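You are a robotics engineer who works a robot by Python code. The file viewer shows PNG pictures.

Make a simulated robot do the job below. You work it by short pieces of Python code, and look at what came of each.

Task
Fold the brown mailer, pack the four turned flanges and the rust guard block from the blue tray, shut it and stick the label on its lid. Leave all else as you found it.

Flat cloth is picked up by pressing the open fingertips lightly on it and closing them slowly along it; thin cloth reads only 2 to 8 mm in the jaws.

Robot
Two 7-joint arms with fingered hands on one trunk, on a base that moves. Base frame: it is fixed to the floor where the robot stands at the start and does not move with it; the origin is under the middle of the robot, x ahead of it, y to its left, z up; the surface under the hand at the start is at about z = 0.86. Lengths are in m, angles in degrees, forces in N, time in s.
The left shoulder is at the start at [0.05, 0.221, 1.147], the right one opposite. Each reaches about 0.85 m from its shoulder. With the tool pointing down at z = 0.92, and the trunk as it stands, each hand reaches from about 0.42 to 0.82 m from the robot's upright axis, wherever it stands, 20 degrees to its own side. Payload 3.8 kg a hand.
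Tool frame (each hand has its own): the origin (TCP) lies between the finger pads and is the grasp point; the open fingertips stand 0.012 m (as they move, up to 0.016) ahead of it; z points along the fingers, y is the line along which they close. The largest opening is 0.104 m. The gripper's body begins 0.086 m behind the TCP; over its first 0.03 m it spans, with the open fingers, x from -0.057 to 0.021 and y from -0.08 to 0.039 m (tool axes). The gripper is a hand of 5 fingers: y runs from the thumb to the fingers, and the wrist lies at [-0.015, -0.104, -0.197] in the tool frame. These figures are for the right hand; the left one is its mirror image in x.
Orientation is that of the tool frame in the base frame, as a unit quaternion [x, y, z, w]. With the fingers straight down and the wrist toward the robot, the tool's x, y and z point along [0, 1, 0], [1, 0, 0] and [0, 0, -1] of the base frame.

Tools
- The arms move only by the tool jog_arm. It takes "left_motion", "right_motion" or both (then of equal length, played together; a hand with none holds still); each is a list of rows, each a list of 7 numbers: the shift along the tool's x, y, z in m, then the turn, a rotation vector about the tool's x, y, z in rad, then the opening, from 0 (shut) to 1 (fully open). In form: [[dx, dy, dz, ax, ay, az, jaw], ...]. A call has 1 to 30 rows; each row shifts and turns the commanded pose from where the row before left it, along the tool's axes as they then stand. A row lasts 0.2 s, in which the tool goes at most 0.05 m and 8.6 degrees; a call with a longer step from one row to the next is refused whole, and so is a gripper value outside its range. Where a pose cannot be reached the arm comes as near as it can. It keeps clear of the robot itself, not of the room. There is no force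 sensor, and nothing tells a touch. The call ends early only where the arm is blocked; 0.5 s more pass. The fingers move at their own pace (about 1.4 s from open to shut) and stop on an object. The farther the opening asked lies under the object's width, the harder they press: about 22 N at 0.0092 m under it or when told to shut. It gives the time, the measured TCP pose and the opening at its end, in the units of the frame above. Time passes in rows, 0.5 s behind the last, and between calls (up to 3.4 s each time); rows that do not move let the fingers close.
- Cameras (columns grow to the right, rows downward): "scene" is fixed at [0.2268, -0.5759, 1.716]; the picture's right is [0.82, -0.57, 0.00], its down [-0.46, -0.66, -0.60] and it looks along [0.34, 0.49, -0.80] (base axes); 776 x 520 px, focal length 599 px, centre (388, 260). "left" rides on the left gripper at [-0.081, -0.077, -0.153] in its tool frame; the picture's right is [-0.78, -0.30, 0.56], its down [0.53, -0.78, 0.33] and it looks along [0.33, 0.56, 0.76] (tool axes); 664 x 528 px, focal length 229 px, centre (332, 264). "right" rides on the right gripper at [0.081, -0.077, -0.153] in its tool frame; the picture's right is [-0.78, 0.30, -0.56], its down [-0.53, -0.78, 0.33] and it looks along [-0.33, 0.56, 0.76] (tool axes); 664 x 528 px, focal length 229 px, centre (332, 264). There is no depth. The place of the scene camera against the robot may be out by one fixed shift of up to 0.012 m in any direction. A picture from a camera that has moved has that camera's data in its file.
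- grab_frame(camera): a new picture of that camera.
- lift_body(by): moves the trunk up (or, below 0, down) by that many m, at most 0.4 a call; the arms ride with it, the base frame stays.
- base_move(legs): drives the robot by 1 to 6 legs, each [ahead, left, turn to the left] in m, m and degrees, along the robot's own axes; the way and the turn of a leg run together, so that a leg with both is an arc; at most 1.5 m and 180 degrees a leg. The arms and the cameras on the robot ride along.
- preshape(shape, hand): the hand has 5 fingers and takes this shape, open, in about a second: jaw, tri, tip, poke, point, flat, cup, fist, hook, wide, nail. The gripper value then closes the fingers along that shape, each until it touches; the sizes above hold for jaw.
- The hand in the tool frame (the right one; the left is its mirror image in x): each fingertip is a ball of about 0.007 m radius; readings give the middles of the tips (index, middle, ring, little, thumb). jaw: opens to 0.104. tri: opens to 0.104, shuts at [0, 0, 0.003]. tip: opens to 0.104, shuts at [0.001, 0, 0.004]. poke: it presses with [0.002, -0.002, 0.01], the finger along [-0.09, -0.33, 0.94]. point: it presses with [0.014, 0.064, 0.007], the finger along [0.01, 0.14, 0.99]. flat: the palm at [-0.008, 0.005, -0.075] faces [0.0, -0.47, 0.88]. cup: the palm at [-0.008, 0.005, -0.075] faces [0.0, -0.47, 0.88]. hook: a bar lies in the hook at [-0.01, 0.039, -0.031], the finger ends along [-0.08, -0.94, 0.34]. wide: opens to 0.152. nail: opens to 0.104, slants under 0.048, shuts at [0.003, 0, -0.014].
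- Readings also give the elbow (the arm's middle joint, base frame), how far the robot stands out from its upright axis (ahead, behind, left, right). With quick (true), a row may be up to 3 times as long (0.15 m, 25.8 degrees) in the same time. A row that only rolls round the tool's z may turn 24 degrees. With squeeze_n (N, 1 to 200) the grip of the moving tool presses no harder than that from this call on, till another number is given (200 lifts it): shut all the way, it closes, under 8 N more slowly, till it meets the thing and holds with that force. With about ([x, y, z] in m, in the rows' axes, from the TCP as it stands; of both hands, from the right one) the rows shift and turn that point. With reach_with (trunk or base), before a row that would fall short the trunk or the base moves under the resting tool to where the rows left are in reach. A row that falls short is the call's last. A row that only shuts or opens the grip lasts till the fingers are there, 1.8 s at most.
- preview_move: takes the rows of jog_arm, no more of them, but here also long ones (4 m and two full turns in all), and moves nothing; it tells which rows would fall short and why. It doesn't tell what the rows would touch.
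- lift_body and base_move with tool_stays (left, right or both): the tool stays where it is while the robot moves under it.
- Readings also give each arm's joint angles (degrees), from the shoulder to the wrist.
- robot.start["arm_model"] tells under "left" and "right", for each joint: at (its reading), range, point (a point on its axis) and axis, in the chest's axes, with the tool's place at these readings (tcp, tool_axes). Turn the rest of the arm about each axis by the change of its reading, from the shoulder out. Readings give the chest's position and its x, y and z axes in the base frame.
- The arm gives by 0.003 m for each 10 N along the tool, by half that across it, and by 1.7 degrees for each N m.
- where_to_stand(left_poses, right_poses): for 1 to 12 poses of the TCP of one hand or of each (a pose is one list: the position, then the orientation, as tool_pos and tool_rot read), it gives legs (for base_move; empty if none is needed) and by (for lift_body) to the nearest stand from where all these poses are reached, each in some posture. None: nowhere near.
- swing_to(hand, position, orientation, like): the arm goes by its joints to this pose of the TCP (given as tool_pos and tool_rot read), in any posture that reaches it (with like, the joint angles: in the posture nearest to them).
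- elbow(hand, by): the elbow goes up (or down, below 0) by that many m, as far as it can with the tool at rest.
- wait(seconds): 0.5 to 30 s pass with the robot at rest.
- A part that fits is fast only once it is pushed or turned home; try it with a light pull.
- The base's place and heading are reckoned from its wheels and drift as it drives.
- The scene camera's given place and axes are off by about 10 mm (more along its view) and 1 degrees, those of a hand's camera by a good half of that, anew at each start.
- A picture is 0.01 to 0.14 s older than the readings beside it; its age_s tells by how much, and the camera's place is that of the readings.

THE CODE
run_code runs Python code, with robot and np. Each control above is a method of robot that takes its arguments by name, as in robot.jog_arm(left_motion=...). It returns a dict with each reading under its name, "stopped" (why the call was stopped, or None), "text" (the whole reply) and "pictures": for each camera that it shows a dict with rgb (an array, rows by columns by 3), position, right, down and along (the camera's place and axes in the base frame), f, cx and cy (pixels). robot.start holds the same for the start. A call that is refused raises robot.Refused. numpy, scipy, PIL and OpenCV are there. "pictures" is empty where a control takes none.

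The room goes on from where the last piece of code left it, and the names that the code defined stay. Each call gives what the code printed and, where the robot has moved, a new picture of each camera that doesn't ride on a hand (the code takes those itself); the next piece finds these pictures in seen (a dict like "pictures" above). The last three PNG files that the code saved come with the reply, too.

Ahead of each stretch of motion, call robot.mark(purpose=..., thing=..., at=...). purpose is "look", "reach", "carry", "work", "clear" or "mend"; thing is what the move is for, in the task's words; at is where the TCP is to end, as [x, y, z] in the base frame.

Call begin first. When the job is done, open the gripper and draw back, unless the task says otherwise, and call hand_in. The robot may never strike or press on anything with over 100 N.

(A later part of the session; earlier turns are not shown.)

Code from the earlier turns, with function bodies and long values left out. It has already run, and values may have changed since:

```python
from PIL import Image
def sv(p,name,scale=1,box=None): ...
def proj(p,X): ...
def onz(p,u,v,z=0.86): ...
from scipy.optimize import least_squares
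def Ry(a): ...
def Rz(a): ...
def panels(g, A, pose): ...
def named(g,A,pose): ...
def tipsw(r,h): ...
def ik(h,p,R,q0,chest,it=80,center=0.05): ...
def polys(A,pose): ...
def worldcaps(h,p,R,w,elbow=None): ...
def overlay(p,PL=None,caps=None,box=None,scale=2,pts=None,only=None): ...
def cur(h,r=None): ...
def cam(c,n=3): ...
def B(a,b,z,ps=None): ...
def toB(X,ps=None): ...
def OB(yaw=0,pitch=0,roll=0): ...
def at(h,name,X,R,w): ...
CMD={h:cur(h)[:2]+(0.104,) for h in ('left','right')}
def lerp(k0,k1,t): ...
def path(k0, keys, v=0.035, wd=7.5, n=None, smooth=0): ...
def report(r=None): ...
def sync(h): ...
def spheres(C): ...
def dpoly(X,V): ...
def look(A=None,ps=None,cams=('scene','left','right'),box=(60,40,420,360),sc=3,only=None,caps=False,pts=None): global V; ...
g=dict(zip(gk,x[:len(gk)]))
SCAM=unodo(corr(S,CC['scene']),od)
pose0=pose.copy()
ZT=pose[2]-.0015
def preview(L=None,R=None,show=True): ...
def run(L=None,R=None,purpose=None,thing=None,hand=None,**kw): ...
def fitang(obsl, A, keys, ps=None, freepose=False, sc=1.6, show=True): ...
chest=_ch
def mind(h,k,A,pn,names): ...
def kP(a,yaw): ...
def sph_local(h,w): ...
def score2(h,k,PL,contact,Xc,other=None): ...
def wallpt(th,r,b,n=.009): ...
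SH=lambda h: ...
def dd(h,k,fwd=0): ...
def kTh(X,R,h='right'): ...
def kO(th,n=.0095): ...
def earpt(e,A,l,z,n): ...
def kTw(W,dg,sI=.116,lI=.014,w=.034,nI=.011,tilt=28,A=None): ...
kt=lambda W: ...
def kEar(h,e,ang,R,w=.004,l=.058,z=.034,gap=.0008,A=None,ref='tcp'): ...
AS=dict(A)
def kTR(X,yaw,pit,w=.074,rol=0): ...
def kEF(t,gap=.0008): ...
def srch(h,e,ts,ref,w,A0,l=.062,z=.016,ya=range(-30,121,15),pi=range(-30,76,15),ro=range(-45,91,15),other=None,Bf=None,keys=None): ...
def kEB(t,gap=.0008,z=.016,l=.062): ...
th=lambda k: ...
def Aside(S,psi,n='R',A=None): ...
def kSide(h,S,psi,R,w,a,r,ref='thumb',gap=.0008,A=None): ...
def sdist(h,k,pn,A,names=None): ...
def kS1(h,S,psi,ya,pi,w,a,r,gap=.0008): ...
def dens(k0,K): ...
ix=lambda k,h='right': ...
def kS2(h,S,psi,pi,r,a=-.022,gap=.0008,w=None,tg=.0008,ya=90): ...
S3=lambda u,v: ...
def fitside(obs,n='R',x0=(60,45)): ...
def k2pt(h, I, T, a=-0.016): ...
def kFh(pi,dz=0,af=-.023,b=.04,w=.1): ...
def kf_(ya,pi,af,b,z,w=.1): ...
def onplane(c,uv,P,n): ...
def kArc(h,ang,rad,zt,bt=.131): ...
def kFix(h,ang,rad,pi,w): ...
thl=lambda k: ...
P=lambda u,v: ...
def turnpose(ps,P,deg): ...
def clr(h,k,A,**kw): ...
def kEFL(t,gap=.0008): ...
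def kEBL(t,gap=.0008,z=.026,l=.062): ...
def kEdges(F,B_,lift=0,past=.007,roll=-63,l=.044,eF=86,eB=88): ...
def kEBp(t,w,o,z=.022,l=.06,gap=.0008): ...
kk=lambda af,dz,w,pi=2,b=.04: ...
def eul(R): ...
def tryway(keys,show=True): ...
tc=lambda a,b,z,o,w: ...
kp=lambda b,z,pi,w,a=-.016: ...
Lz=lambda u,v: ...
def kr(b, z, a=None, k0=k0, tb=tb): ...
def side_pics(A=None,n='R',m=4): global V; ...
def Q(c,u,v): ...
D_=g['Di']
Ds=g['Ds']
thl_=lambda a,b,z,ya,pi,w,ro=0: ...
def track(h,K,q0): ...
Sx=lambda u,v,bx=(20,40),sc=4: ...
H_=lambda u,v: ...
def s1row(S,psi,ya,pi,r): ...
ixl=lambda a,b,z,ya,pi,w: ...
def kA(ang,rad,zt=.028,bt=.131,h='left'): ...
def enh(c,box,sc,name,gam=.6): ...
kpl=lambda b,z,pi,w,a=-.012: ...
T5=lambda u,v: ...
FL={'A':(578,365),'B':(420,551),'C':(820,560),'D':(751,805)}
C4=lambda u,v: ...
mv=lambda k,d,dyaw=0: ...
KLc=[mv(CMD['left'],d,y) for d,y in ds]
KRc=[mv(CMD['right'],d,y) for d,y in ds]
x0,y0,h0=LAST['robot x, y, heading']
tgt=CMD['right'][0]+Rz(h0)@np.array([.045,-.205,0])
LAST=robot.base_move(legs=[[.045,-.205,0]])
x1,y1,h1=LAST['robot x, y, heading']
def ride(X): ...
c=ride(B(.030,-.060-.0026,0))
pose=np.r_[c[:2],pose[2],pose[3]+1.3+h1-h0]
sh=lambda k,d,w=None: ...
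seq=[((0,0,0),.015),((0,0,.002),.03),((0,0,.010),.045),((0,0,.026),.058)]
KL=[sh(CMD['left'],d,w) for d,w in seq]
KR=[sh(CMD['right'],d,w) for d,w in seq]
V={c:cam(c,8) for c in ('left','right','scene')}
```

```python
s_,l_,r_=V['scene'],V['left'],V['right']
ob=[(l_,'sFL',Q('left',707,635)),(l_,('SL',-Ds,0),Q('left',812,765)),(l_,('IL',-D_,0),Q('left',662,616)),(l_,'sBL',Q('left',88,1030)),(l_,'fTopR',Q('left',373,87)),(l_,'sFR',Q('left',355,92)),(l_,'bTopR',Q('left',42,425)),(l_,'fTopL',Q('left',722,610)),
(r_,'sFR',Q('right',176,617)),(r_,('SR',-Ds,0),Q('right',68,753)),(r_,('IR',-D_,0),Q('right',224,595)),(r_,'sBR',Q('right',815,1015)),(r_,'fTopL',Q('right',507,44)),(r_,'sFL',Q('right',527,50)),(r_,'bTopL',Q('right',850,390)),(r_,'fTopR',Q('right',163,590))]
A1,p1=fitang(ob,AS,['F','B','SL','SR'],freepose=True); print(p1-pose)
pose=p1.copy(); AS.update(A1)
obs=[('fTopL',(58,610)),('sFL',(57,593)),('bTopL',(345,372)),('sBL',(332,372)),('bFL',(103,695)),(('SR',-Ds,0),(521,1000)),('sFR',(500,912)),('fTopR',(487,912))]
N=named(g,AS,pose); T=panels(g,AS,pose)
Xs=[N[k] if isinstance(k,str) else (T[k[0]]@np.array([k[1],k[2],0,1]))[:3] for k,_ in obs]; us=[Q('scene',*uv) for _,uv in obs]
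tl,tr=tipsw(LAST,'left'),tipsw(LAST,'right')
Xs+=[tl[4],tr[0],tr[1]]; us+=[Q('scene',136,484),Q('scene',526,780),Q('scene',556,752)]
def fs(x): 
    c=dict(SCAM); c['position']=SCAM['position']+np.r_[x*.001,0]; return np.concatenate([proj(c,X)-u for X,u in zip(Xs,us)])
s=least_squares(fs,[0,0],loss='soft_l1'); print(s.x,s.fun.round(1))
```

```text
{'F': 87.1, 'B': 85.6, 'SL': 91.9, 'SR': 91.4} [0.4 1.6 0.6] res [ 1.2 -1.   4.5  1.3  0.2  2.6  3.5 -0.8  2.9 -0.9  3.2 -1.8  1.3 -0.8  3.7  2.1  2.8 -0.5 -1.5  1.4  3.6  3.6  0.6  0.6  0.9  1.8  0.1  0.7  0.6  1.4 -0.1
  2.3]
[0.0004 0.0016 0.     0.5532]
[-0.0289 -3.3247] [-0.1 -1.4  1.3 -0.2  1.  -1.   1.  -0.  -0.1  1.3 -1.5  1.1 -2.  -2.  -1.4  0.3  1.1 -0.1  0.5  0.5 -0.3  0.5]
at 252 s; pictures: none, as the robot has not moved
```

```python
SCAM=dict(SCAM); SCAM['position']=SCAM['position']+np.r_[s.x*.001,0]; S_=cam('scene',10)
AS.update(SL=91,SR=91,F=86.5,B=86,LID=11.5)
FLW={k_:onz(S_,*T5(*uv),ZT+.014) for k_,uv in FL.items()}
for k_,X in FLW.items(): print(k_,(toB(X)*1000).round())
BLK=np.array([onz(S_,*T5(*uv),ZT+.02) for uv in [(277,190),(402,235),(330,405),(197,352)]]); print((toB(BLK)*1000).round())
TRAY=np.array([onz(S_,*T5(*uv),ZT+.012) for uv in [(397,42),(1192,528),(890,1050),(52,462)]]); print((toB(TRAY)*1000).round())
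def kL(h,phi,u,v,W,w=.05,dl=20,gap=.0066,A=None,tilt=0):
    s=1 if h=='left' else -1; n='L' if h=='left' else 'R'; A=dict(A or AS); A['LID']=180-A['B']-phi; A['W'+n]=W
    T=panels(g,A,pose); Rl=T['LID'][:3,:3]; d=np.radians(dl)
    z=np.array([0,-s*np.cos(d),np.sin(d)]); y=np.array([0,-s*np.sin(d),-np.cos(d)]); R=Rl@np.stack([np.cross(y,z),y,z],1)
    if tilt: R=Rz(pose[3])@Ry(tilt)@Rz(-pose[3])@R
    return at(h,'thumb',(T['W'+n]@np.array([u,s*v,-gap,1]))[:3],R,w),A
for h in ('left','right'):
    q=np.array(LAST[h+'_joint angles'],float); k,_=kL(h,85,.055,.115,0,gap=.03)
    for kk_ in path(CMD[h],[k],wd=8): clr(h,kk_,AS,q=q)
    print(h)
    for phi,u,v,W in [(85,.055,.045,0),(85,.055,.045,15),(85,.055,.045,30),(85,.055,.045,60),(85,.055,.05,92),(70,.08,.052,92),(55,.1,.052,92),(40,.115,.052,92),(32,.12,.052,92)]:
        k,A_=kL(h,phi,u,v,W); A_['T']=60; print(phi,W,(toB(k[0])*1000).round(),clr(h,k,A_,q=q,lim=.012),dd(h,k))
```

```text
A [ 118. -404.   13.]
B [  34. -399.   13.]
C [ 106. -494.   12.]
D [  26. -514.   13.]
[[ 110. -296.   19.]
 [ 120. -337.   19.]
 [  55. -352.   19.]
 [  45. -309.   19.]]
[[ 188. -294.   10.]
 [ 186. -578.   11.]
 [ -11. -576.   11.]
 [ -11. -294.   11.]]
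left
85 0 [118. 149. 132.] q[60, 40, -81, 49, 3, 67, 146] WL:thumb3,0 0.589
85 15 [106. 149. 131.] q[61, 43, -86, 54, 8, 65, 144] WL:thumb3,0 0.579
85 30 [ 95. 146. 130.] q[62, 46, -90, 59, 11, 63, 141] WL:thumb3,0 0.569
85 60 [ 76. 132. 128.] q[63, 49, -92, 67, 14, 59, 138] WL:thumb3,0 0.551
85 92 [ 62. 108. 127.] q[63, 50, -93, 73, 16, 54, 135] LID:index3,2 WL:thumb3,0 0.535
70 92 [ 38. 108. 142.] q[59, 54, -88, 79, 15, 55, 120] LID:index3,0 WL:thumb3,0 0.516
55 92 [ 11. 108. 144.] q[53, 57, -83, 84, 14, 57, 104] LID:middle3,0 WL:thumb3,0 0.501
40 92 [-16. 108. 131.] q[47, 58, -78, 86, 12, 61, 89] LID:middle3,0 WL:thumb3,0 0.495
32 92 [-27. 108. 119.] q[43, 57, -75, 85, 10, 64, 81] LID:middle3,0 SL:thumb3,11 RL:thumb3,10 IL:thumb3,11 WL:thumb3,0 0.498
right
85 0 [ 118. -149.  132.] q[63, 14, 1, 2, 98, -93, -31] UNREACH 17mm 2deg WR:thumb3,0 0.595
85 15 [ 106. -149.  131.] q[63, 14, 5, 2, 95, -94, -32] UNREACH 23mm 3deg WR:thumb3,0 0.585
85 30 [  95. -146.  130.] q[62, 14, 7, 2, 93, -95, -32] UNREACH 30mm 4deg WR:thumb3,0 0.576
85 60 [  76. -132.  128.] q[61, 13, 9, 2, 91, -96, -34] UNREACH 42mm 6deg WR:thumb3,0 0.557
85 92 [  62. -108.  127.] q[60, 11, 10, 2, 90, -95, -35] UNREACH 53mm 7deg LID:middle3,2 WR:thumb3,0 0.54
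70 92 [  38. -108.  142.] q[60, 11, 12, 2, 91, -100, -49] UNREACH 66mm 9deg LID:index3,0 WR:thumb3,0 0.522
55 92 [  11. -108.  144.] q[58, 11, 13, 2, 93, -105, -64] UNREACH 77mm 10deg LID:middle3,0 WR:thumb3,0 0.507
40 92 [ -16. -108.  131.] q[55, 11, 14, 2, 94, -110, -80] UNREACH 82mm 11deg LID:middle3,0 WR:thumb3,0 0.5
32 92 [ -27. -108.  119.] q[54, 11, 13, 2, 95, -113, -90] UNREACH 81mm 10deg LID:middle3,0 SR:thumb3,11 RR:thumb3,10 IR:thumb3,11 WR:thumb3,0 0.503
at 252 s; pictures: none, as the robot has not moved
```

```python
def kpick(X,hd,w,dz=0,ro=0,x0=-.0025):
    R=OB(hd,0,ro); return (np.array([X[0],X[1],pose[2]+.0125+dz])-R@np.array([x0,0,0])*[1,1,0],R,w)
kR1=[(B(-.006,-.120,.100),OB(90),.066),(B(-.008,-.17,.125),OB(90),.072),(B(0,-.29,.150),OB(80),.076),kpick(FLW['B'],65,.076,.14)]
KR=path(CMD['right'],kR1,v=.04,smooth=1)
kl,_=kL('left',85,.055,.045,0,dl=10)
kpark=(B(.03,.235,.20),kl[1],.05)
kL1=[(B(-.006,.13,.105),OB(-90,2),.057),(B(-.012,.19,.15),lerp((kl[0],OB(-90),.05),kl,.25)[1],.057),(kpark[0],kpark[1],.057)]
KL=path(CMD['left'],kL1,v=.04,wd=8.4,smooth=1)
ql=np.array(LAST['left_joint angles'],float); qr=np.array(LAST['right_joint angles'],float)
for k in KL: print('L',(toB(k[0])*1000).round(),clr('left',k,AS,q=ql,lim=.015),dd('left',k))
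for k in KR: print('R',(toB(k[0])*1000).round(),clr('right',k,AS,q=qr,lim=.015),dd('right',k))
preview(L=KL,R=KR)
```

```text
L [ -7. 128.  94.] q[74, 57, -84, 103, -71, 57, 125]  0.432
L [ -8. 148. 118.] q[74, 61, -81, 102, -63, 60, 125] WL:little1,13 0.439
L [-10. 165. 131.] q[73, 64, -80, 99, -55, 62, 124] WL:little1,9 0.447
L [ -9. 178. 142.] q[73, 65, -80, 96, -48, 63, 124] WL:little1,6 0.458
L [ -7. 186. 149.] q[72, 66, -80, 93, -42, 64, 125] WL:little1,2 0.469
L [ -4. 193. 155.] q[71, 67, -80, 91, -36, 64, 126] WL:little1,3 0.478
L [ -2. 201. 162.] q[70, 68, -81, 88, -30, 65, 127] WL:ring1,11 0.486
L [  2. 205. 167.] q[69, 68, -81, 86, -24, 65, 128]  0.493
L [  6. 210. 172.] q[68, 69, -82, 85, -18, 64, 129]  0.498
L [ 10. 214. 176.] q[67, 69, -83, 84, -12, 64, 131]  0.5
L [ 14. 218. 181.] q[66, 70, -84, 84, -6, 62, 133]  0.501
L [ 18. 222. 186.] q[64, 71, -85, 84, 0, 61, 134]  0.5
L [ 22. 227. 191.] q[63, 72, -85, 85, 5, 59, 136]  0.496
L [ 26. 231. 195.] q[62, 74, -86, 87, 11, 57, 137]  0.491
L [ 30. 235. 200.] q[60, 75, -86, 89, 17, 54, 138]  0.483
R [  -8. -121.   92.] q[38, 41, -36, 103, 83, -83, -51]  0.435
R [  -7. -149.  114.] q[42, 48, -39, 103, 90, -82, -52]  0.432
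R [  -7. -184.  126.] q[44, 54, -39, 103, 96, -81, -54]  0.432
R [  -5. -219.  135.] q[44, 60, -39, 102, 100, -80, -56]  0.436
R [  -2. -255.  143.] q[44, 65, -38, 101, 104, -79, -58]  0.443
R [   3. -291.  148.] q[43, 68, -37, 98, 106, -79, -60]  0.454
R [  11. -327.  151.] q[43, 70, -36, 94, 108, -78, -62]  0.468
R [  21. -362.  152.] q[43, 71, -35, 89, 108, -78, -63]  0.486
R [  31. -398.  153.] q[44, 71, -34, 83, 107, -79, -63]  0.505
preview(15 rows): every row is in reach
at 252 s; pictures: scene
```

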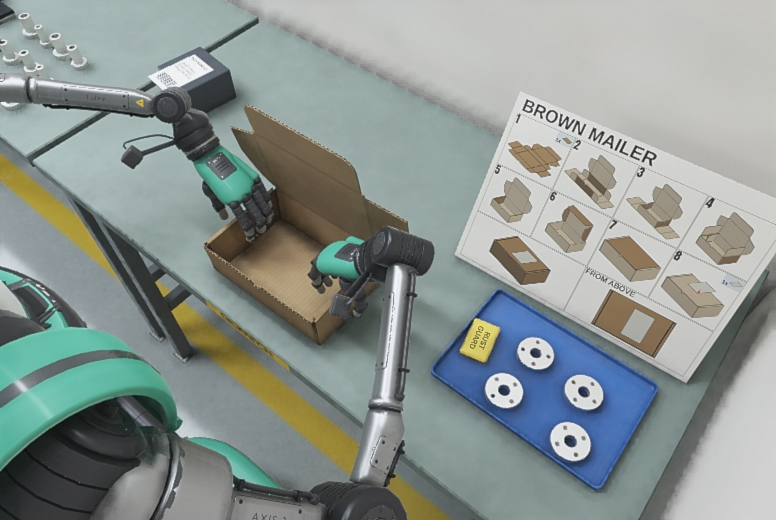

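```python
kpark=(B(.025,.245,.20),kl[1],.057)
kL1=[(B(-.012,.13,.105),OB(-90,2),.057),(B(-.030,.205,.15),lerp((kl[0],OB(-90),.05),kl,.25)[1],.057),kpark]
KL=path(CMD['left'],kL1,v=.04,wd=8.4,smooth=1)
print([clr('left',k,AS,lim=.02) for k in KL])
KR=path(CMD['right'],kR1,n=12,smooth=1)
run(L=KL,R=KR,purpose='reach',thing='first flange',hand='right')
def lift(by,**kw):
    global LAST
    p={h:cur(h)[0] for h in CMD}; LAST=robot.lift_body(by=by,**kw)
    for h in CMD: sync(h); print(h,((cur(h)[0]-p[h])*1000).round(1))
    print([l for l in LAST['text'].split('\n') if l.startswith(('chest','trunk','stands'))],LAST['stopped'])
robot.mark(purpose='reach',thing='first flange',at=[float(v) for v in CMD['right'][0]-[0,0,.07]])
lift(-.07); report()
V={c:cam(c,8) for c in ('right','scene')}
def circ(X,r=.0288,z=None): t=np.linspace(0,2*np.pi,25)[:-1]; return np.c_[X[0]+r*np.cos(t),X[1]+r*np.sin(t),np.full(24,X[2] if z is None else z)]
def trayPL(): return {**{k_:circ(X) for k_,X in FLW.items()},'blk':BLK,'tray':TRAY}
sv(overlay(V['right'],trayPL(),None,(150,120,560,480),3),'right.png'); sv(overlay(V['scene'],trayPL(),None,(380,180,700,510),3,pts=tipsw(LAST,'right')),'scene.png')
```

```text
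['', '', '', '', 'WL:little1,20', '', '', '', '', '', '', '', '', '', '']
left tcp [ 24.6 243.6 198.9] err [-0.4 -1.4 -1.1] rot [-0.   0.2  0.2] w 0.0568 q [ 50  77 -75  90  14  54 141]
right tcp [  27.7 -399.3  151.8] err [-3.7 -1.7 -0.7] rot [ 0.1  0.2 -0.2] w 0.0778 q [ 30  58  -7  83  91 -92 -61]
t 255.0 stopped None chest z 1.2531
left [  0.2   1.4 -65.6]
right [  1.9   0.5 -67.4]
['trunk travel left (down, up): [-0.254, 0.202]', 'stands out: [0.536, 0.385, 0.564, 0.551]', 'chest position: [0.0192, -0.1218, 1.1831]', 'chest axes: [[0.9543, 0.2785, -0.1085], [-0.2802, 0.96, 0.0], [0.1041, 0.0304, 0.9941]]'] None
left tcp [ 25.2 244.9 133.3] err [0. 0. 0.] rot [0. 0. 0.] w 0.0568 q [ 38  79 -58  94  11  53 142]
right tcp [  29.6 -399.3   84.4] err [0. 0. 0.] rot [0. 0. 0.] w 0.0778 q [ 29  56   1  88  89 -95 -60]
t 256.4 stopped None chest z 1.1831
at 256 s; pictures: scene, right.png, scene.png
```

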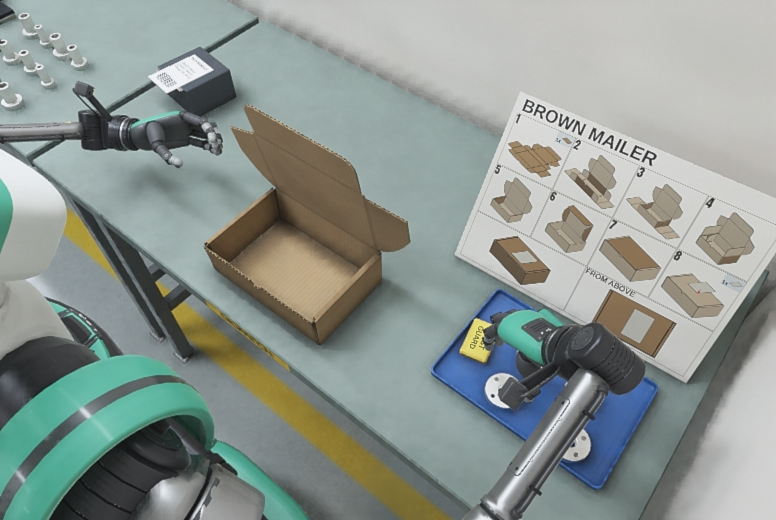

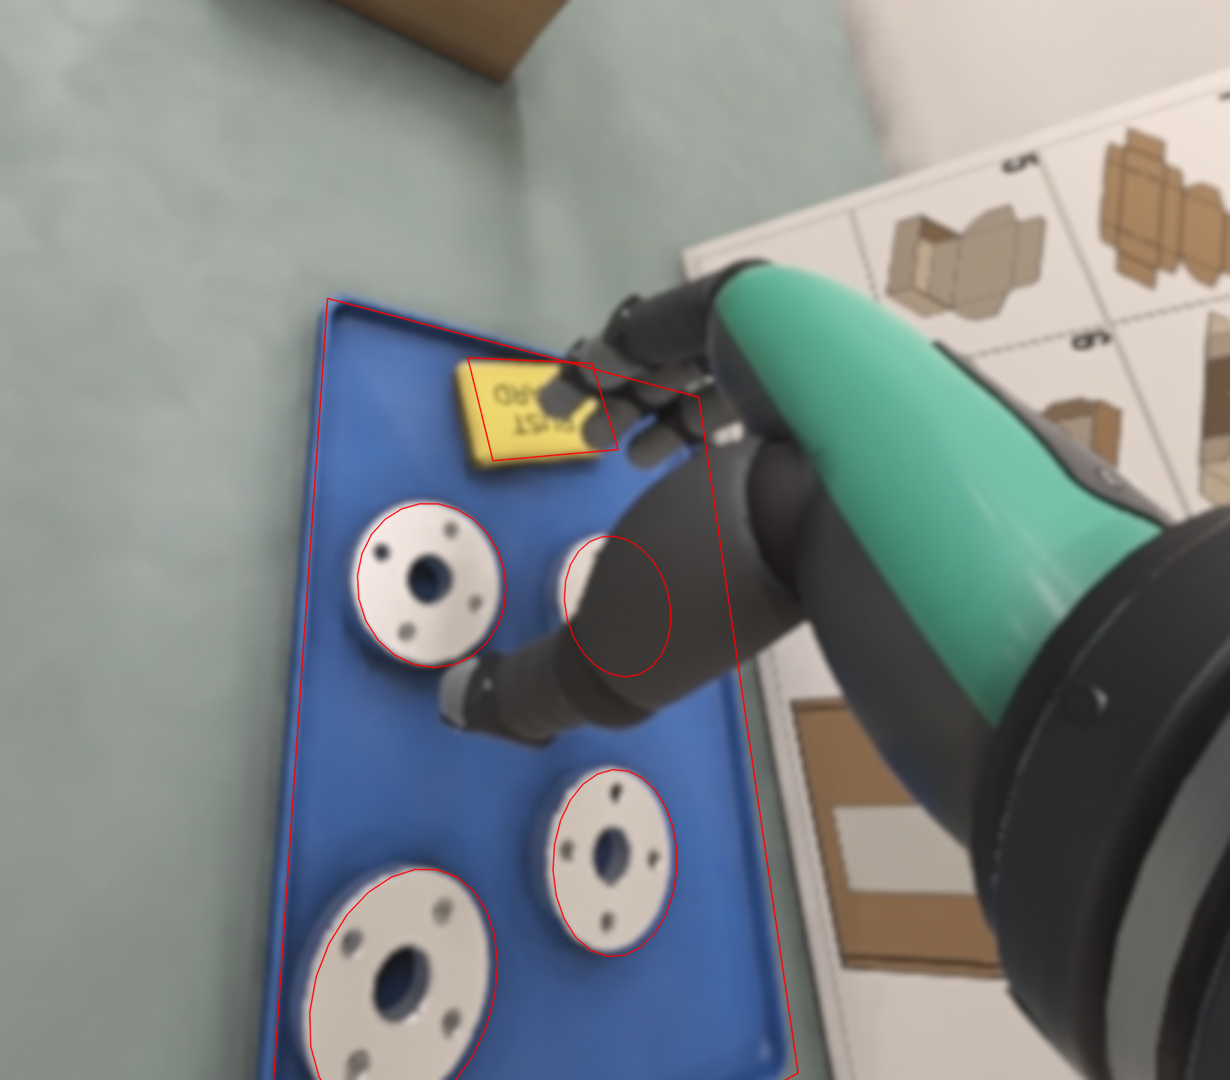

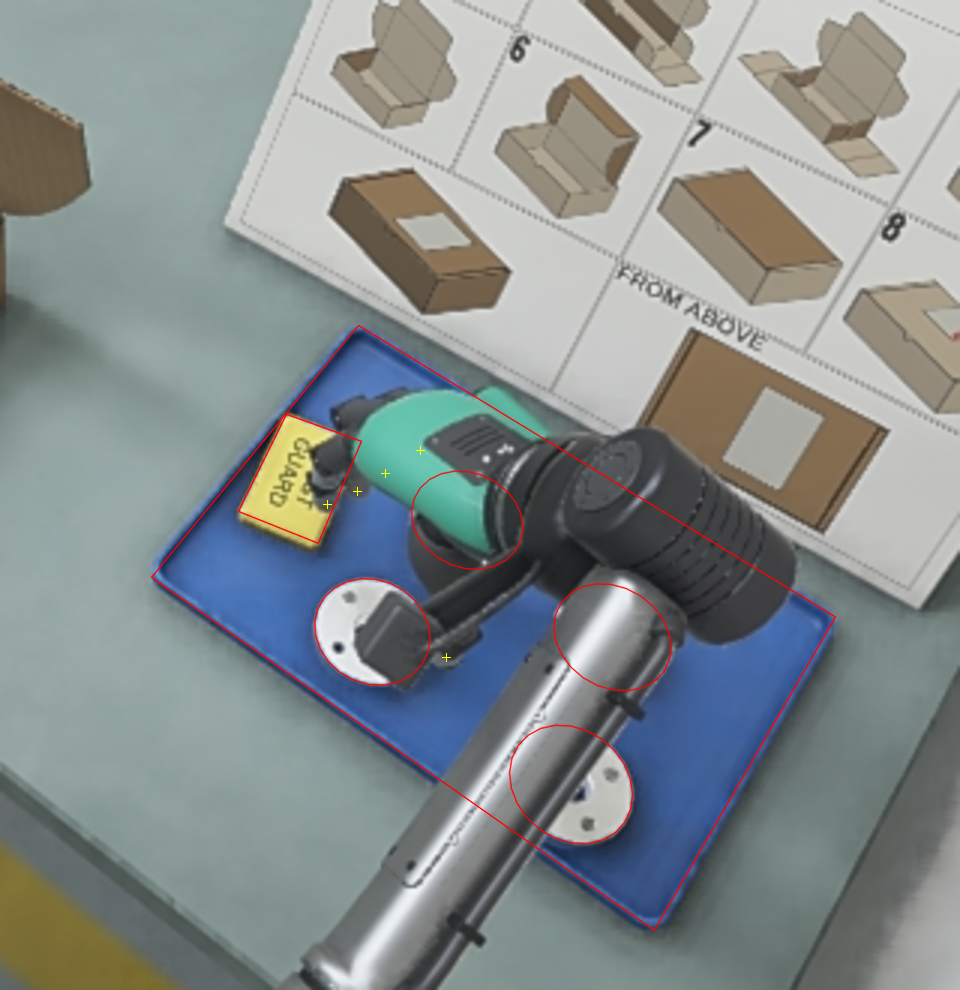

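```python
def ray(c,u,v): d=c['along']*c['f']+c['right']*(u-c['cx'])+c['down']*(v-c['cy']); return c['position'],d/np.linalg.norm(d)
def tri(obs):
    M=np.zeros((3,3)); b=np.zeros(3)
    for c,uv in obs: p,d=ray(c,*uv); Pm=np.eye(3)-np.outer(d,d); M+=Pm; b+=Pm@p
    X=np.linalg.solve(M,b); return X,[np.round(proj(c,X)-uv,1).tolist() for c,uv in obs]
R3=lambda u,v:(150+(u+.5)/3,120+(v+.5)/3)
for k_,uv in (('B',(429,579)),('C',(611,855)),('D',(402,984))):
    X,e=tri([(S_,T5(*FL[k_])),(V['right'],R3(*uv))]); print(k_,(toB(X)*1000).round(1),e,(toB(onz(V['right'],*R3(*uv),ZT+.014))*1000).round(1))
enh('right',(300,360,400,450),11,'right.png',1); enh('scene',(455,310,530,415),10,'scene.png',1)
Image.fromarray(V['right']['rgb']).crop((255,225,375,350)).resize((1080,1125),Image.BICUBIC).save('r2.png')
```

```text
Traceback (most recent call last):
  File "code185", line 8, in <module>
    X,e=tri([(S_,T5(*FL[k_])),(V['right'],R3(*uv))]); print(k_,(toB(X)*1000).round(1),e,(toB(onz(V['right'],*R3(*uv),ZT+.014))*1000).round(1))
                                                                                             ~~~^^^^^^^^^^^^^^^^^^^^^^^^^^^^^
  File "code2", line 15, in onz
    r=ray(p,u,v); return p['position']+r*(z-p['position'][2])/r[2]
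                                       ~^^~~~~~~~~~~~~~~~~~~~
TypeError: can't multiply sequence by non-int of type 'numpy.float64'
at 256 s; pictures: none, as the robot has not moved
```

```python
def ray(c,u,v): d=c['along']*c['f']+c['right']*(u-c['cx'])+c['down']*(v-c['cy']); return d/np.linalg.norm(d)
def tri(obs):
    M=np.zeros((3,3)); b=np.zeros(3)
    for c,uv in obs: p,d=c['position'],ray(c,*uv); Pm=np.eye(3)-np.outer(d,d); M+=Pm; b+=Pm@p
    X=np.linalg.solve(M,b); return X,[np.round(proj(c,X)-uv,1).tolist() for c,uv in obs]
for k_,uv in (('B',(429,579)),('C',(611,855)),('D',(402,984))):
    X,e=tri([(S_,T5(*FL[k_])),(V['right'],R3(*uv))]); print(k_,(toB(X)*1000).round(1),e,(toB(onz(V['right'],*R3(*uv),ZT+.014))*1000).round(1),(toB(onz(S_,*T5(*FL[k_]),ZT+.014))*1000).round(1))
print((toB(V['right']['position'])*1000).round())
enh('right',(310,360,400,450),11,'right.png',.7)
Image.fromarray(V['right']['rgb']).crop((255,225,375,350)).resize((1080,1125),Image.BICUBIC).save('r2.png')
V['left']=cam('left',8); sv(overlay(V['left'],polys(AS,pose),None,None,1.6),'left.png')
```

```text
B [  22.3 -401.5   33.5] [[-0.3, 0.7], [1.1, -0.3]] [  30.9 -397.8   12.5] [  33.6 -398.6   12.5]
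C [ 110.  -494.7    3.9] [[0.1, 0.4], [0.4, -0.5]] [ 102.6 -493.1   12.5] [ 105.7 -494.4   12.5]
D [  25.1 -514.    10.6] [[-0.5, 0.7], [1.4, 0.0]] [  23.  -513.1   12.5] [  25.6 -514.1   12.5]
[ -75. -440.  237.]
at 256 s; pictures: right.png, r2.png, left.png
```

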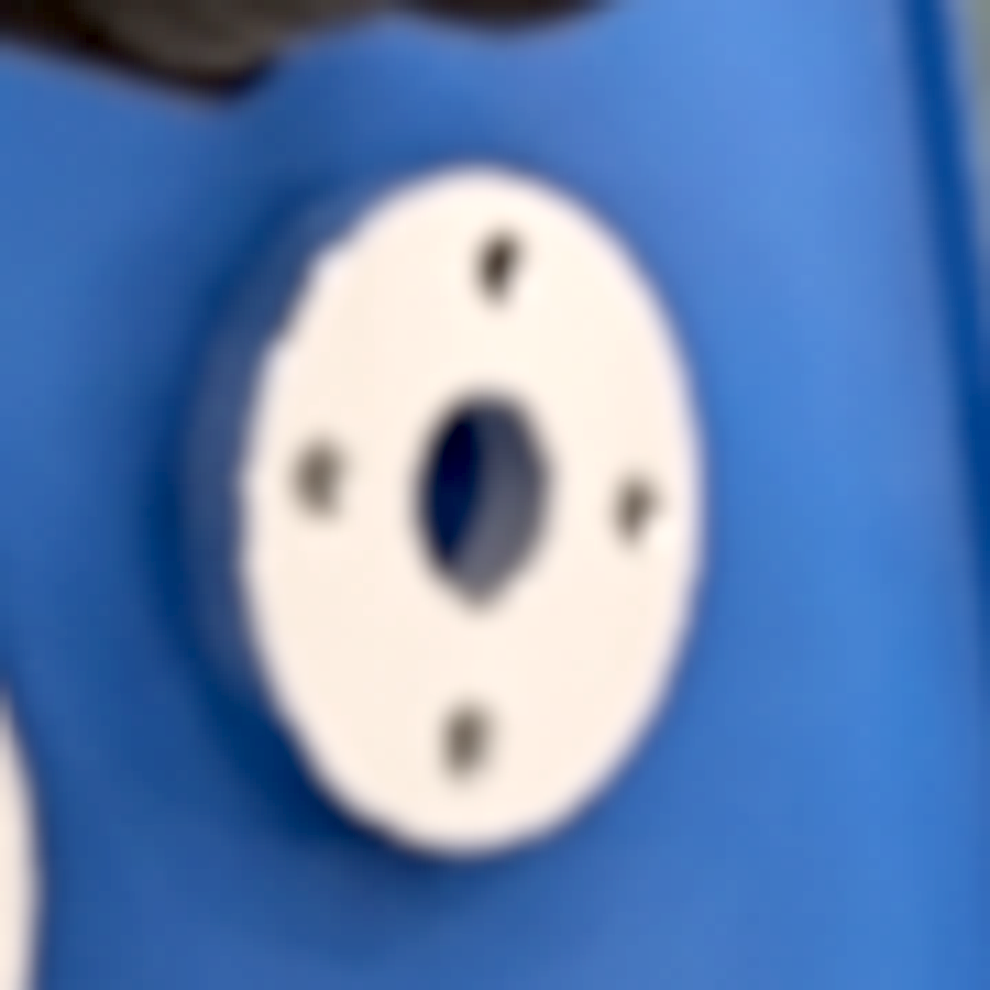

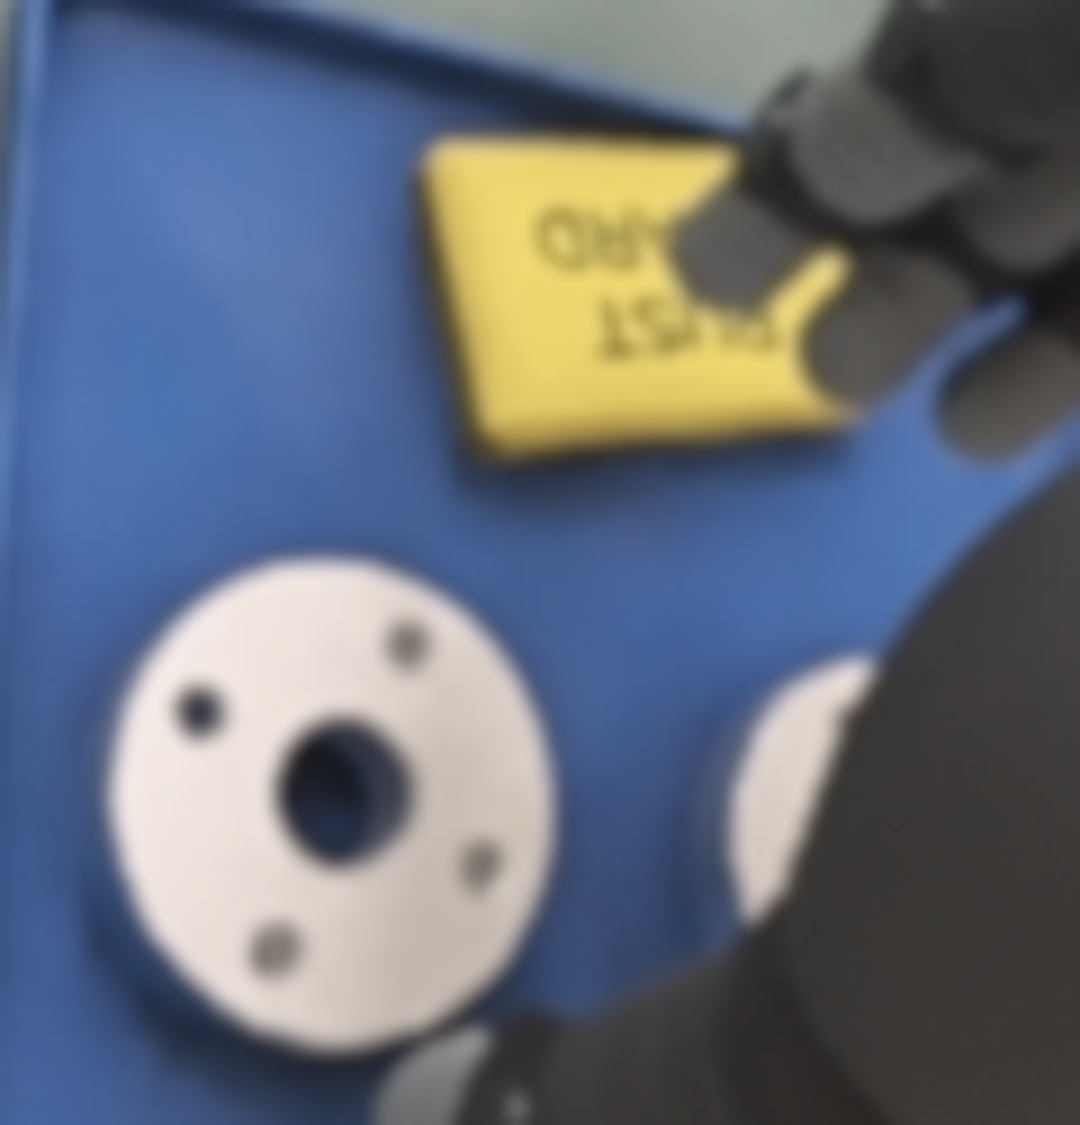

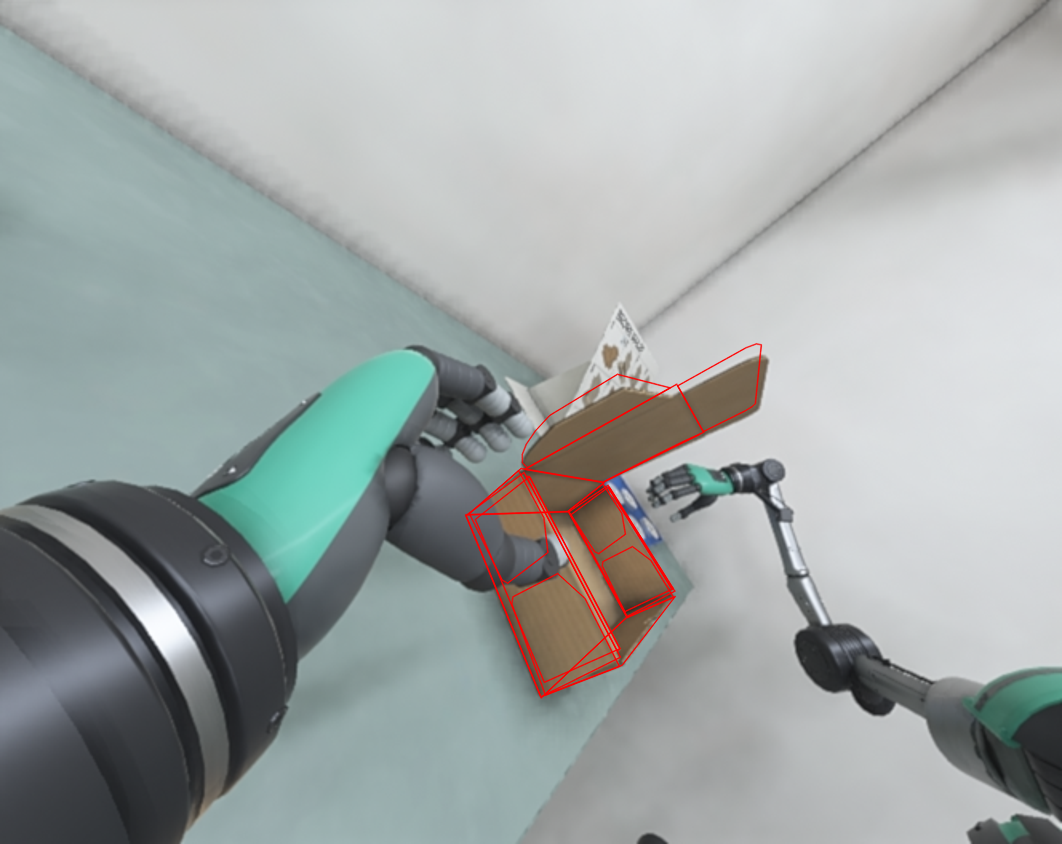

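```python
AS.update(LID=14.5,WL=-1,WR=-10)
off=Rz(pose[3])@np.array([-.002,.0007,0]); FLW={k_:X+off for k_,X in FLW.items()}; TRAY=TRAY+off
BLK=np.array([B(a/1000,b/1000,.017) for a,b in [(108,-295),(118,-337),(50,-352),(40,-309)]])
def dcyl(X,c,top=.0125,r=.0288):
    dr=np.linalg.norm(X[:,:2]-c[:2],axis=1)-r; dz=X[:,2]-(pose[2]+top); return np.where((dr<0)&(dz<0),np.maximum(dr,dz),np.hypot(np.maximum(dr,0),np.maximum(dz,0)))
def wallsof(Vp,z0):
    o={}
    for i in range(len(Vp)):
        a,b=Vp[i],Vp[(i+1)%len(Vp)]; o[i]=np.array([a,b,np.r_[b[:2],z0],np.r_[a[:2],z0]])
    return o
def clr2(k,discs={},PLx={},lim=.008,h='right'):
    X,r,nm=spheres(worldcaps(h,*k)); out=[]
    for n_,c in discs.items():
        d=dcyl(X,c)-r; j=d.argmin()
        if d[j]<lim: out.append('%s:%s,%d'%(n_,nm[j],round(d[j]*1000)))
    for n_,Vp in PLx.items():
        d=dpoly(X,Vp)-r; j=d.argmin()
        if d[j]<lim: out.append('%s:%s,%d'%(n_,nm[j],round(d[j]*1000)))
    return ' '.join(out)
cT=TRAY.mean(0); TRi=TRAY+np.sign((cT-TRAY)@Rz(pose[3]))@Rz(pose[3]).T*[1,1,0]*.005
PLT={'rim%d'%i:v for i,v in wallsof(TRi,ZT).items()}; PLT['blk']=BLK
left_=dict(FLW)
for n_,hds in (('B',(50,60,70,80)),('D',(50,60,70)),('A',(20,35,50,65)),('C',(10,25,40,55))):
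    c=left_.pop(n_)
    for hd in hds: k=kpick(c,hd,.072); print(n_,hd,dd('right',k),clr2(k,left_,PLT))
PLB={k_:v for k_,v in polys(AS,pose).items() if k_ in ('F','B','LID','T','IL','IR','RL','RR','WL','WR')}
placed={}
for n_,(a,b) in dict(p1=(-.038,.040),p2=(-.038,-.036),p3=(.022,.040),p4=(.022,-.036)).items():
    for hd,ro in ((90,0),(80,0),(100,0),(90,-8),(90,8)):
        k=kpick(B(a,b,0),hd,.066,0,ro); print(n_,hd,ro,clr2(k,placed,PLB),'| up:',clr2((k[0]+[0,0,.09],k[1],k[2]),{},PLB))
    placed[n_]=B(a,b,0)
```

```text
B 50 0.471 A:ring3,8 rim2:thumb3,3 blk:index2,0
B 60 0.489 blk:index2,-1
B 70 0.506 blk:middle2,0
B 80 0.522 blk:middle3,-3
D 50 0.54 C:ring3,-3 rim2:thumb3,-5
D 60 0.557 C:ring3,1 rim2:thumb3,1
D 70 0.573 C:ring3,7 rim2:thumb3,7
A 20 0.492 
A 35 0.516 rim0:ring3,8
A 50 0.543 
A 65 0.57 
C 10 0.516 
C 25 0.54 
C 40 0.566 
C 55 0.593 
p1 90 0  | up: 
p1 80 0  | up: 
p1 100 0  | up: T:j6,8
p1 90 -8  | up: 
p1 90 8  | up: T:j6,-2
p2 90 0 p1:middle3,0 | up: 
p2 80 0 p1:index3,-1 | up: 
p2 100 0 p1:middle3,-2 | up: 
p2 90 -8 p1:middle3,0 | up: 
p2 90 8 p1:middle3,-1 | up: 
p3 90 0 LID:j6,-20 T:j6,-18 | up: LID:palm,-12 T:j6,-32
p3 80 0 B:little1,3 LID:j6,-2 T:j6,-2 | up: LID:palm,-15 T:j6,-15
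p3 100 0 LID:j6,-38 T:j6,-30 WR:j6,7 | up: LID:palm,-16 T:j6,-35
p3 90 -8 LID:j6,7 T:j6,7 | up: LID:palm,-1 T:j6,-6
p3 90 8 B:little1,1 LID:j6,-46 T:j6,-26 WR:j6,3 | up: LID:flange,-13 T:flange,-33
p4 90 0 p3:middle3,0 LID:j6,-8 T:j6,-3 WR:j6,-16 | up: LID:palm,-12 T:flange,-15 WR:flange,6
p4 80 0 p3:index3,-1 B:little1,3 LID:little1,1 WR:j6,2 | up: LID:palm,-15 T:flange,-4
p4 100 0 p3:middle3,-2 LID:j6,-21 T:j6,-13 WR:j6,-34 | up: LID:palm,-16 T:flange,-27 WR:flange,2
p4 90 -8 p3:middle3,0 | up: LID:palm,-1 T:flange,5
p4 90 8 p3:middle3,-1 B:little1,1 LID:flange,-23 T:j6,-8 WR:j6,-42 | up: LID:flange,-13 T:flange,-33 WR:flange,-5
at 256 s; pictures: none, as the robot has not moved
```

```python
k=kpick(FLW['B'],52,.067,-.0008); print(clr2(k,{n_:FLW[n_] for n_ in 'ACD'},PLT))
up=lambda k,dz,w=None:(k[0]+[0,0,dz],k[1],k[2] if w is None else w)
K=path(CMD['right'],[up(k,.04),up(k,.015)],v=.025)+[up(k,.005),k]
run(R=K,purpose='reach',thing='first flange')
def handpic(PL,h='right',box=(230,190,450,400),sc=5):
    V[h]=cam(h,4); sv(overlay(V[h],PL,None,box,sc,pts=tipsw(LAST,h)),h+'.png'); print('tips',(np.array([toB(x) for x in tipsw(LAST,h)])*1000).round(1).tolist())
handpic(trayPL())
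```

```text
rim2:thumb3,5 blk:index2,0
left tcp [ 24.9 244.8 130.6] err [-0.2 -0.  -2.7] rot [0. 0. 0.] w 0.0568 q [ 38  79 -58  94  11  54 142]
right tcp [  31.5 -395.1   14. ] err [1.9 1.3 2.3] rot [ 0.1 -0.1 -0. ] w 0.068 q [ 15  53   5  92  82 -82 -53]
t 257.9 stopped None chest z 1.1833
tips [[51.6, -360.5, 9.7], [64.4, -370.6, 10.3], [77.9, -380.2, 14.4], [91.9, -388.3, 27.2], [6.5, -427.6, 10.1]]
at 258 s; pictures: scene, right.png
```

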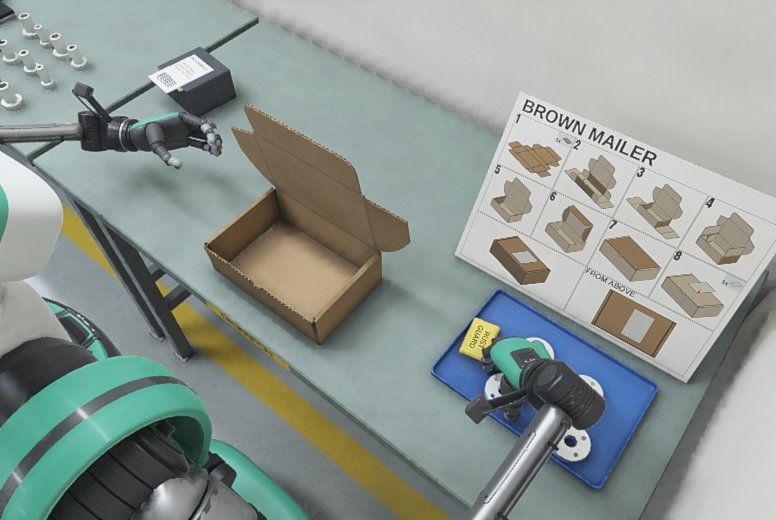

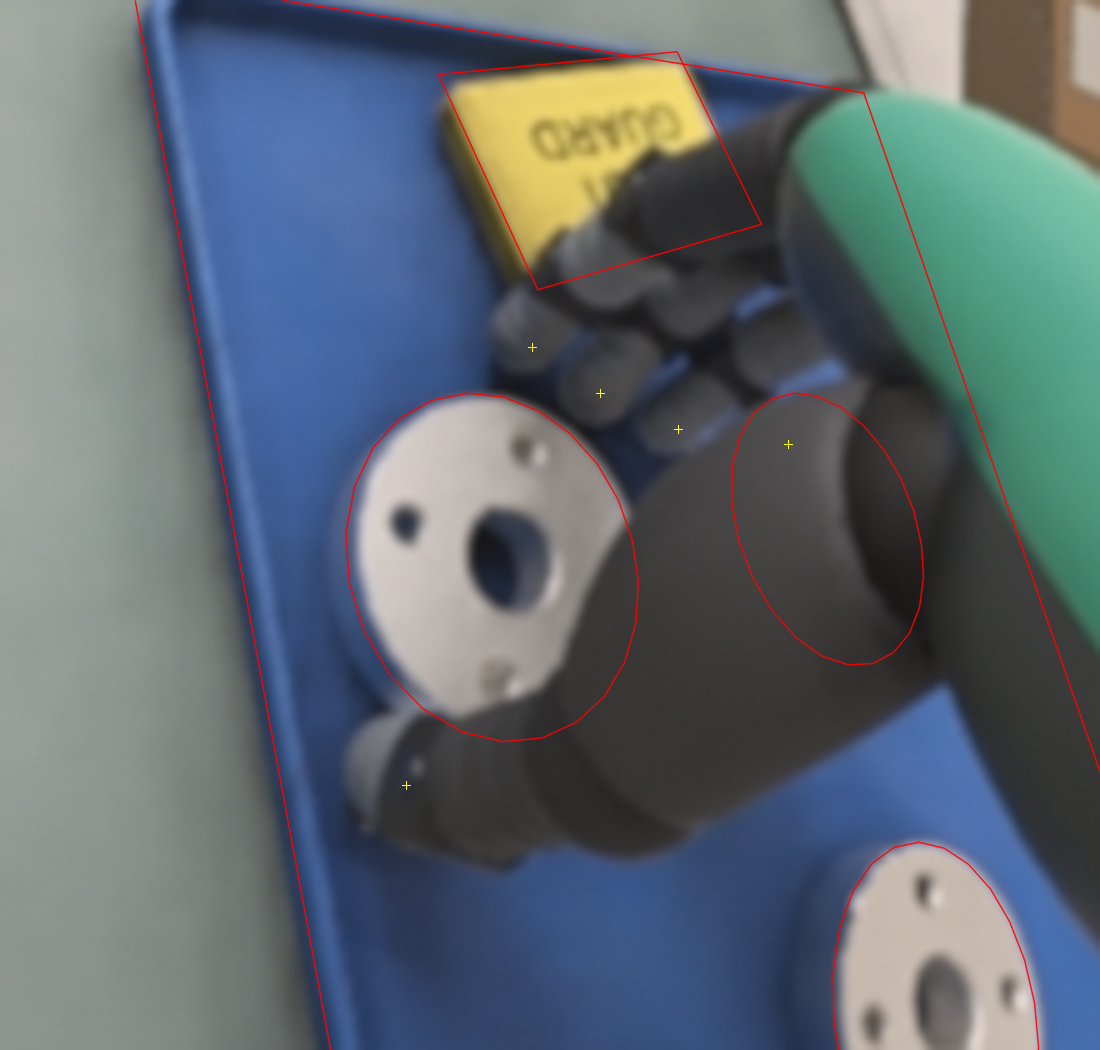

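```python
kb=k
K=[up(kb,-.0018,.062),up(kb,-.002,.047),up(kb,-.002,.047)]
run(R=K,purpose='reach',thing='first flange',squeeze_n=16)
print('tips',(np.array([toB(x) for x in tipsw(LAST,'right')])*1000).round(1).tolist())
K=[up(kb,.004,.047),up(kb,.018,.047),up(kb,.042,.047)]
run(R=K,purpose='carry',thing='first flange')
handpic(trayPL())
```

```text
left tcp [ 24.7 245.1 130.5] err [-0.4  0.2 -2.8] rot [0. 0. 0.] w 0.0568 q [ 38  79 -58  94  11  54 142]
right tcp [  31.3 -394.8   14. ] err [1.6 1.5 4.3] rot [ 0.1 -0.1 -0. ] w 0.0489 q [ 15  53   5  92  82 -82 -53]
t 259.0 stopped None chest z 1.1826
tips [[45.8, -365.8, 10.9], [61.5, -375.9, 10.0], [69.2, -390.2, 14.8], [82.7, -399.0, 26.4], [12.8, -419.2, 10.5]]
left tcp [ 25.3 243.9 131.6] err [ 0.1 -1.  -1.7] rot [-0.   0.2 -0.1] w 0.0568 q [ 38  79 -58  94  11  54 142]
right tcp [  30.9 -396.4   51.7] err [ 1.3 -0.  -2. ] rot [ 0.   0.3 -0. ] w 0.0495 q [ 18  55   6  94  84 -85 -49]
t 260.1 stopped None chest z 1.1819
tips [[45.5, -367.4, 48.4], [59.5, -377.1, 47.7], [68.8, -391.8, 52.3], [82.4, -400.5, 63.9], [11.2, -422.5, 48.6]]
at 260 s; pictures: scene, right.png
```

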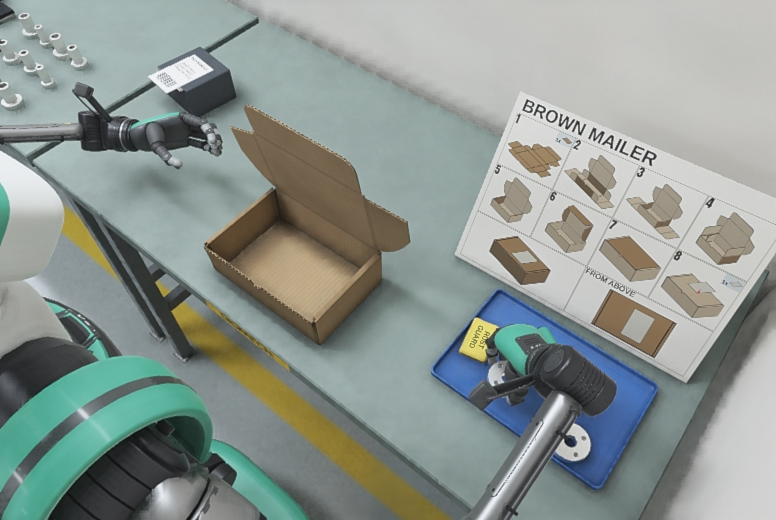

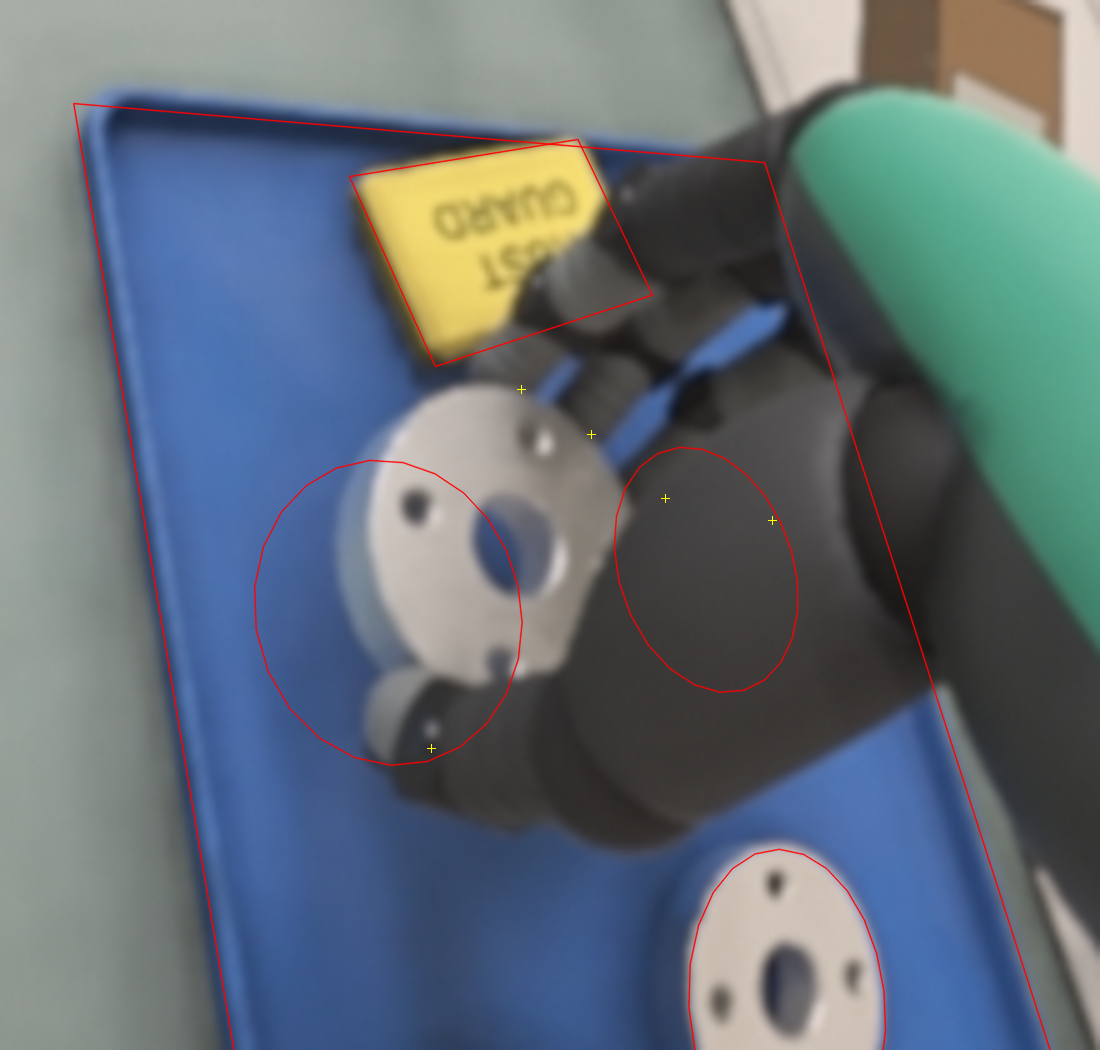

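```python
def held_centre():
    tp=np.array(LAST['right_fingertips'])[[0,1,4],:2]; s=least_squares(lambda x:np.r_[np.linalg.norm(tp-x[:2],axis=1)-x[2],.3*(x[2]-.0335)],[0,0,.034]); return s.x
def kplace(a,b,hd,w,dz=0,ro=0,c=(-.0025,0)):
    R=OB(hd,0,ro); return (B(a,b,.012+dz)-R@np.array([c[0],c[1],0])*[1,1,0],R,w)
def chk(K,discs={},lim=.008):
    q=np.array(LAST['right_joint angles'],float)
    for k in K:
        qq,ep,er,Ps=ik('right',k[0],k[1],q,chest(),it=30); q[:]=qq
        X,r,nm=spheres(worldcaps('right',*k,Ps[3])); out=[]
        for n_,Vp in {**PLB,**PLT}.items():
            d=dpoly(X,Vp)-r; j=d.argmin()
            if d[j]<lim: out.append('%s:%s,%d'%(n_,nm[j],round(d[j]*1000)))
        cd=k[0]+k[1]@[-.0025,0,.01]; dz=min(dpoly(circ(cd),PLB[n_]).min() for n_ in ('RR','IR','F','B','IL','WR'))
        print((toB(k[0])*1000).round(),np.round(eul(k[1])),' '.join(out),clr2(k,discs),'disc %d'%(dz*1000) if dz<.02 else '')
c=held_centre(); print(c)
kp1=kplace(-.036,.043,90,.047,c=c)
keys=[(B(.02,-.36,.10),OB(58),.047),(B(-.015,-.20,.125),OB(75),.047),(B(-.030,-.04,.118),OB(88),.047),up(kp1,.075),up(kp1,.025)]
K=path(CMD['right'],keys,v=.042,smooth=1)+[up(kp1,.010),up(kp1,.003),kp1]
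chk(K); preview(R=K)
```

```text
[-0.004   0.0003  0.0332]
[  23. -372.   84.] [56. -0.  0.]   
[  15. -337.  100.] [60. -0.  0.]   
[   7. -300.  109.] [64. -0.  0.]   
[  -2. -262.  115.] [68. -0.  0.]   
[  -9. -223.  120.] [72. -0.  0.]   
[ -15. -184.  122.] [76. -0.  0.]   
[ -20. -145.  123.] [79. -0.  0.]   
[ -24. -105.  121.] [83. -0.  0.]   
[-28. -66. 118.] [86. -0.  0.]   
[-32. -27. 111.] [88. -0.  0.]   
[-36.  10.  99.] [89. -0.  0.]   
[-40.  41.  76.] [90. -0.  0.]   disc 18
[-40.  43.  37.] [90. -0.  0.]   disc 16
[-40.  43.  22.] [90. -0.  0.]   disc 15
[-40.  43.  15.] [90. -0.  0.]   disc 14
[-40.  43.  12.] [90. -0.  0.]   disc 14
preview(16 rows): every row is in reach
at 260 s; pictures: scene
```

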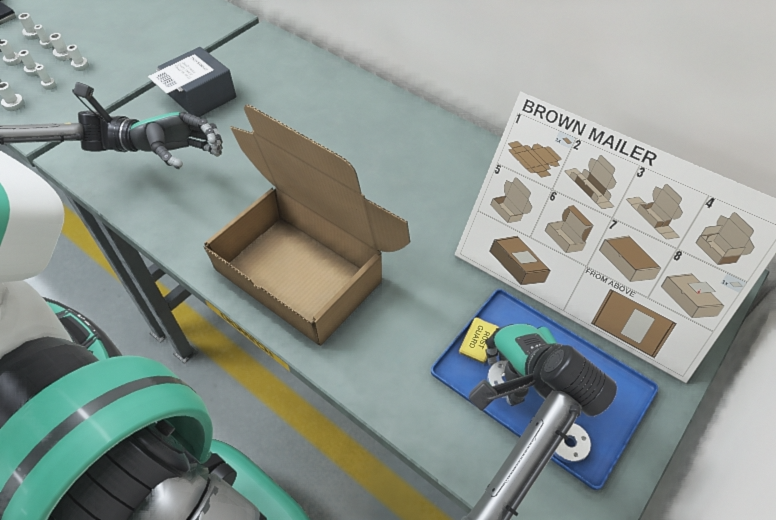

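```python
run(R=K,purpose='carry',thing='first flange')
handpic({**PLB,'p':circ(B(-.036,.043,.0115))},box=(150,130,500,480),sc=3)
```

```text
left tcp [ 24.5 243.9 130.5] err [-0.6 -1.  -2.8] rot [-0.   0.2 -0.1] w 0.0568 q [ 38  79 -58  94  11  54 142]
right tcp [-39.   44.5  12.3] err [1.  1.8 0.3] rot [ 0.1 -0.1 -0. ] w 0.0484 q [ 42  21 -47 107  63 -82 -32]
t 263.7 stopped None chest z 1.1816
tips [[-45.2, 75.7, 8.6], [-28.4, 77.3, 8.5], [-11.7, 70.1, 12.0], [3.5, 71.1, 24.3], [-38.5, 11.8, 9.0]]
at 264 s; pictures: scene, right.png
```

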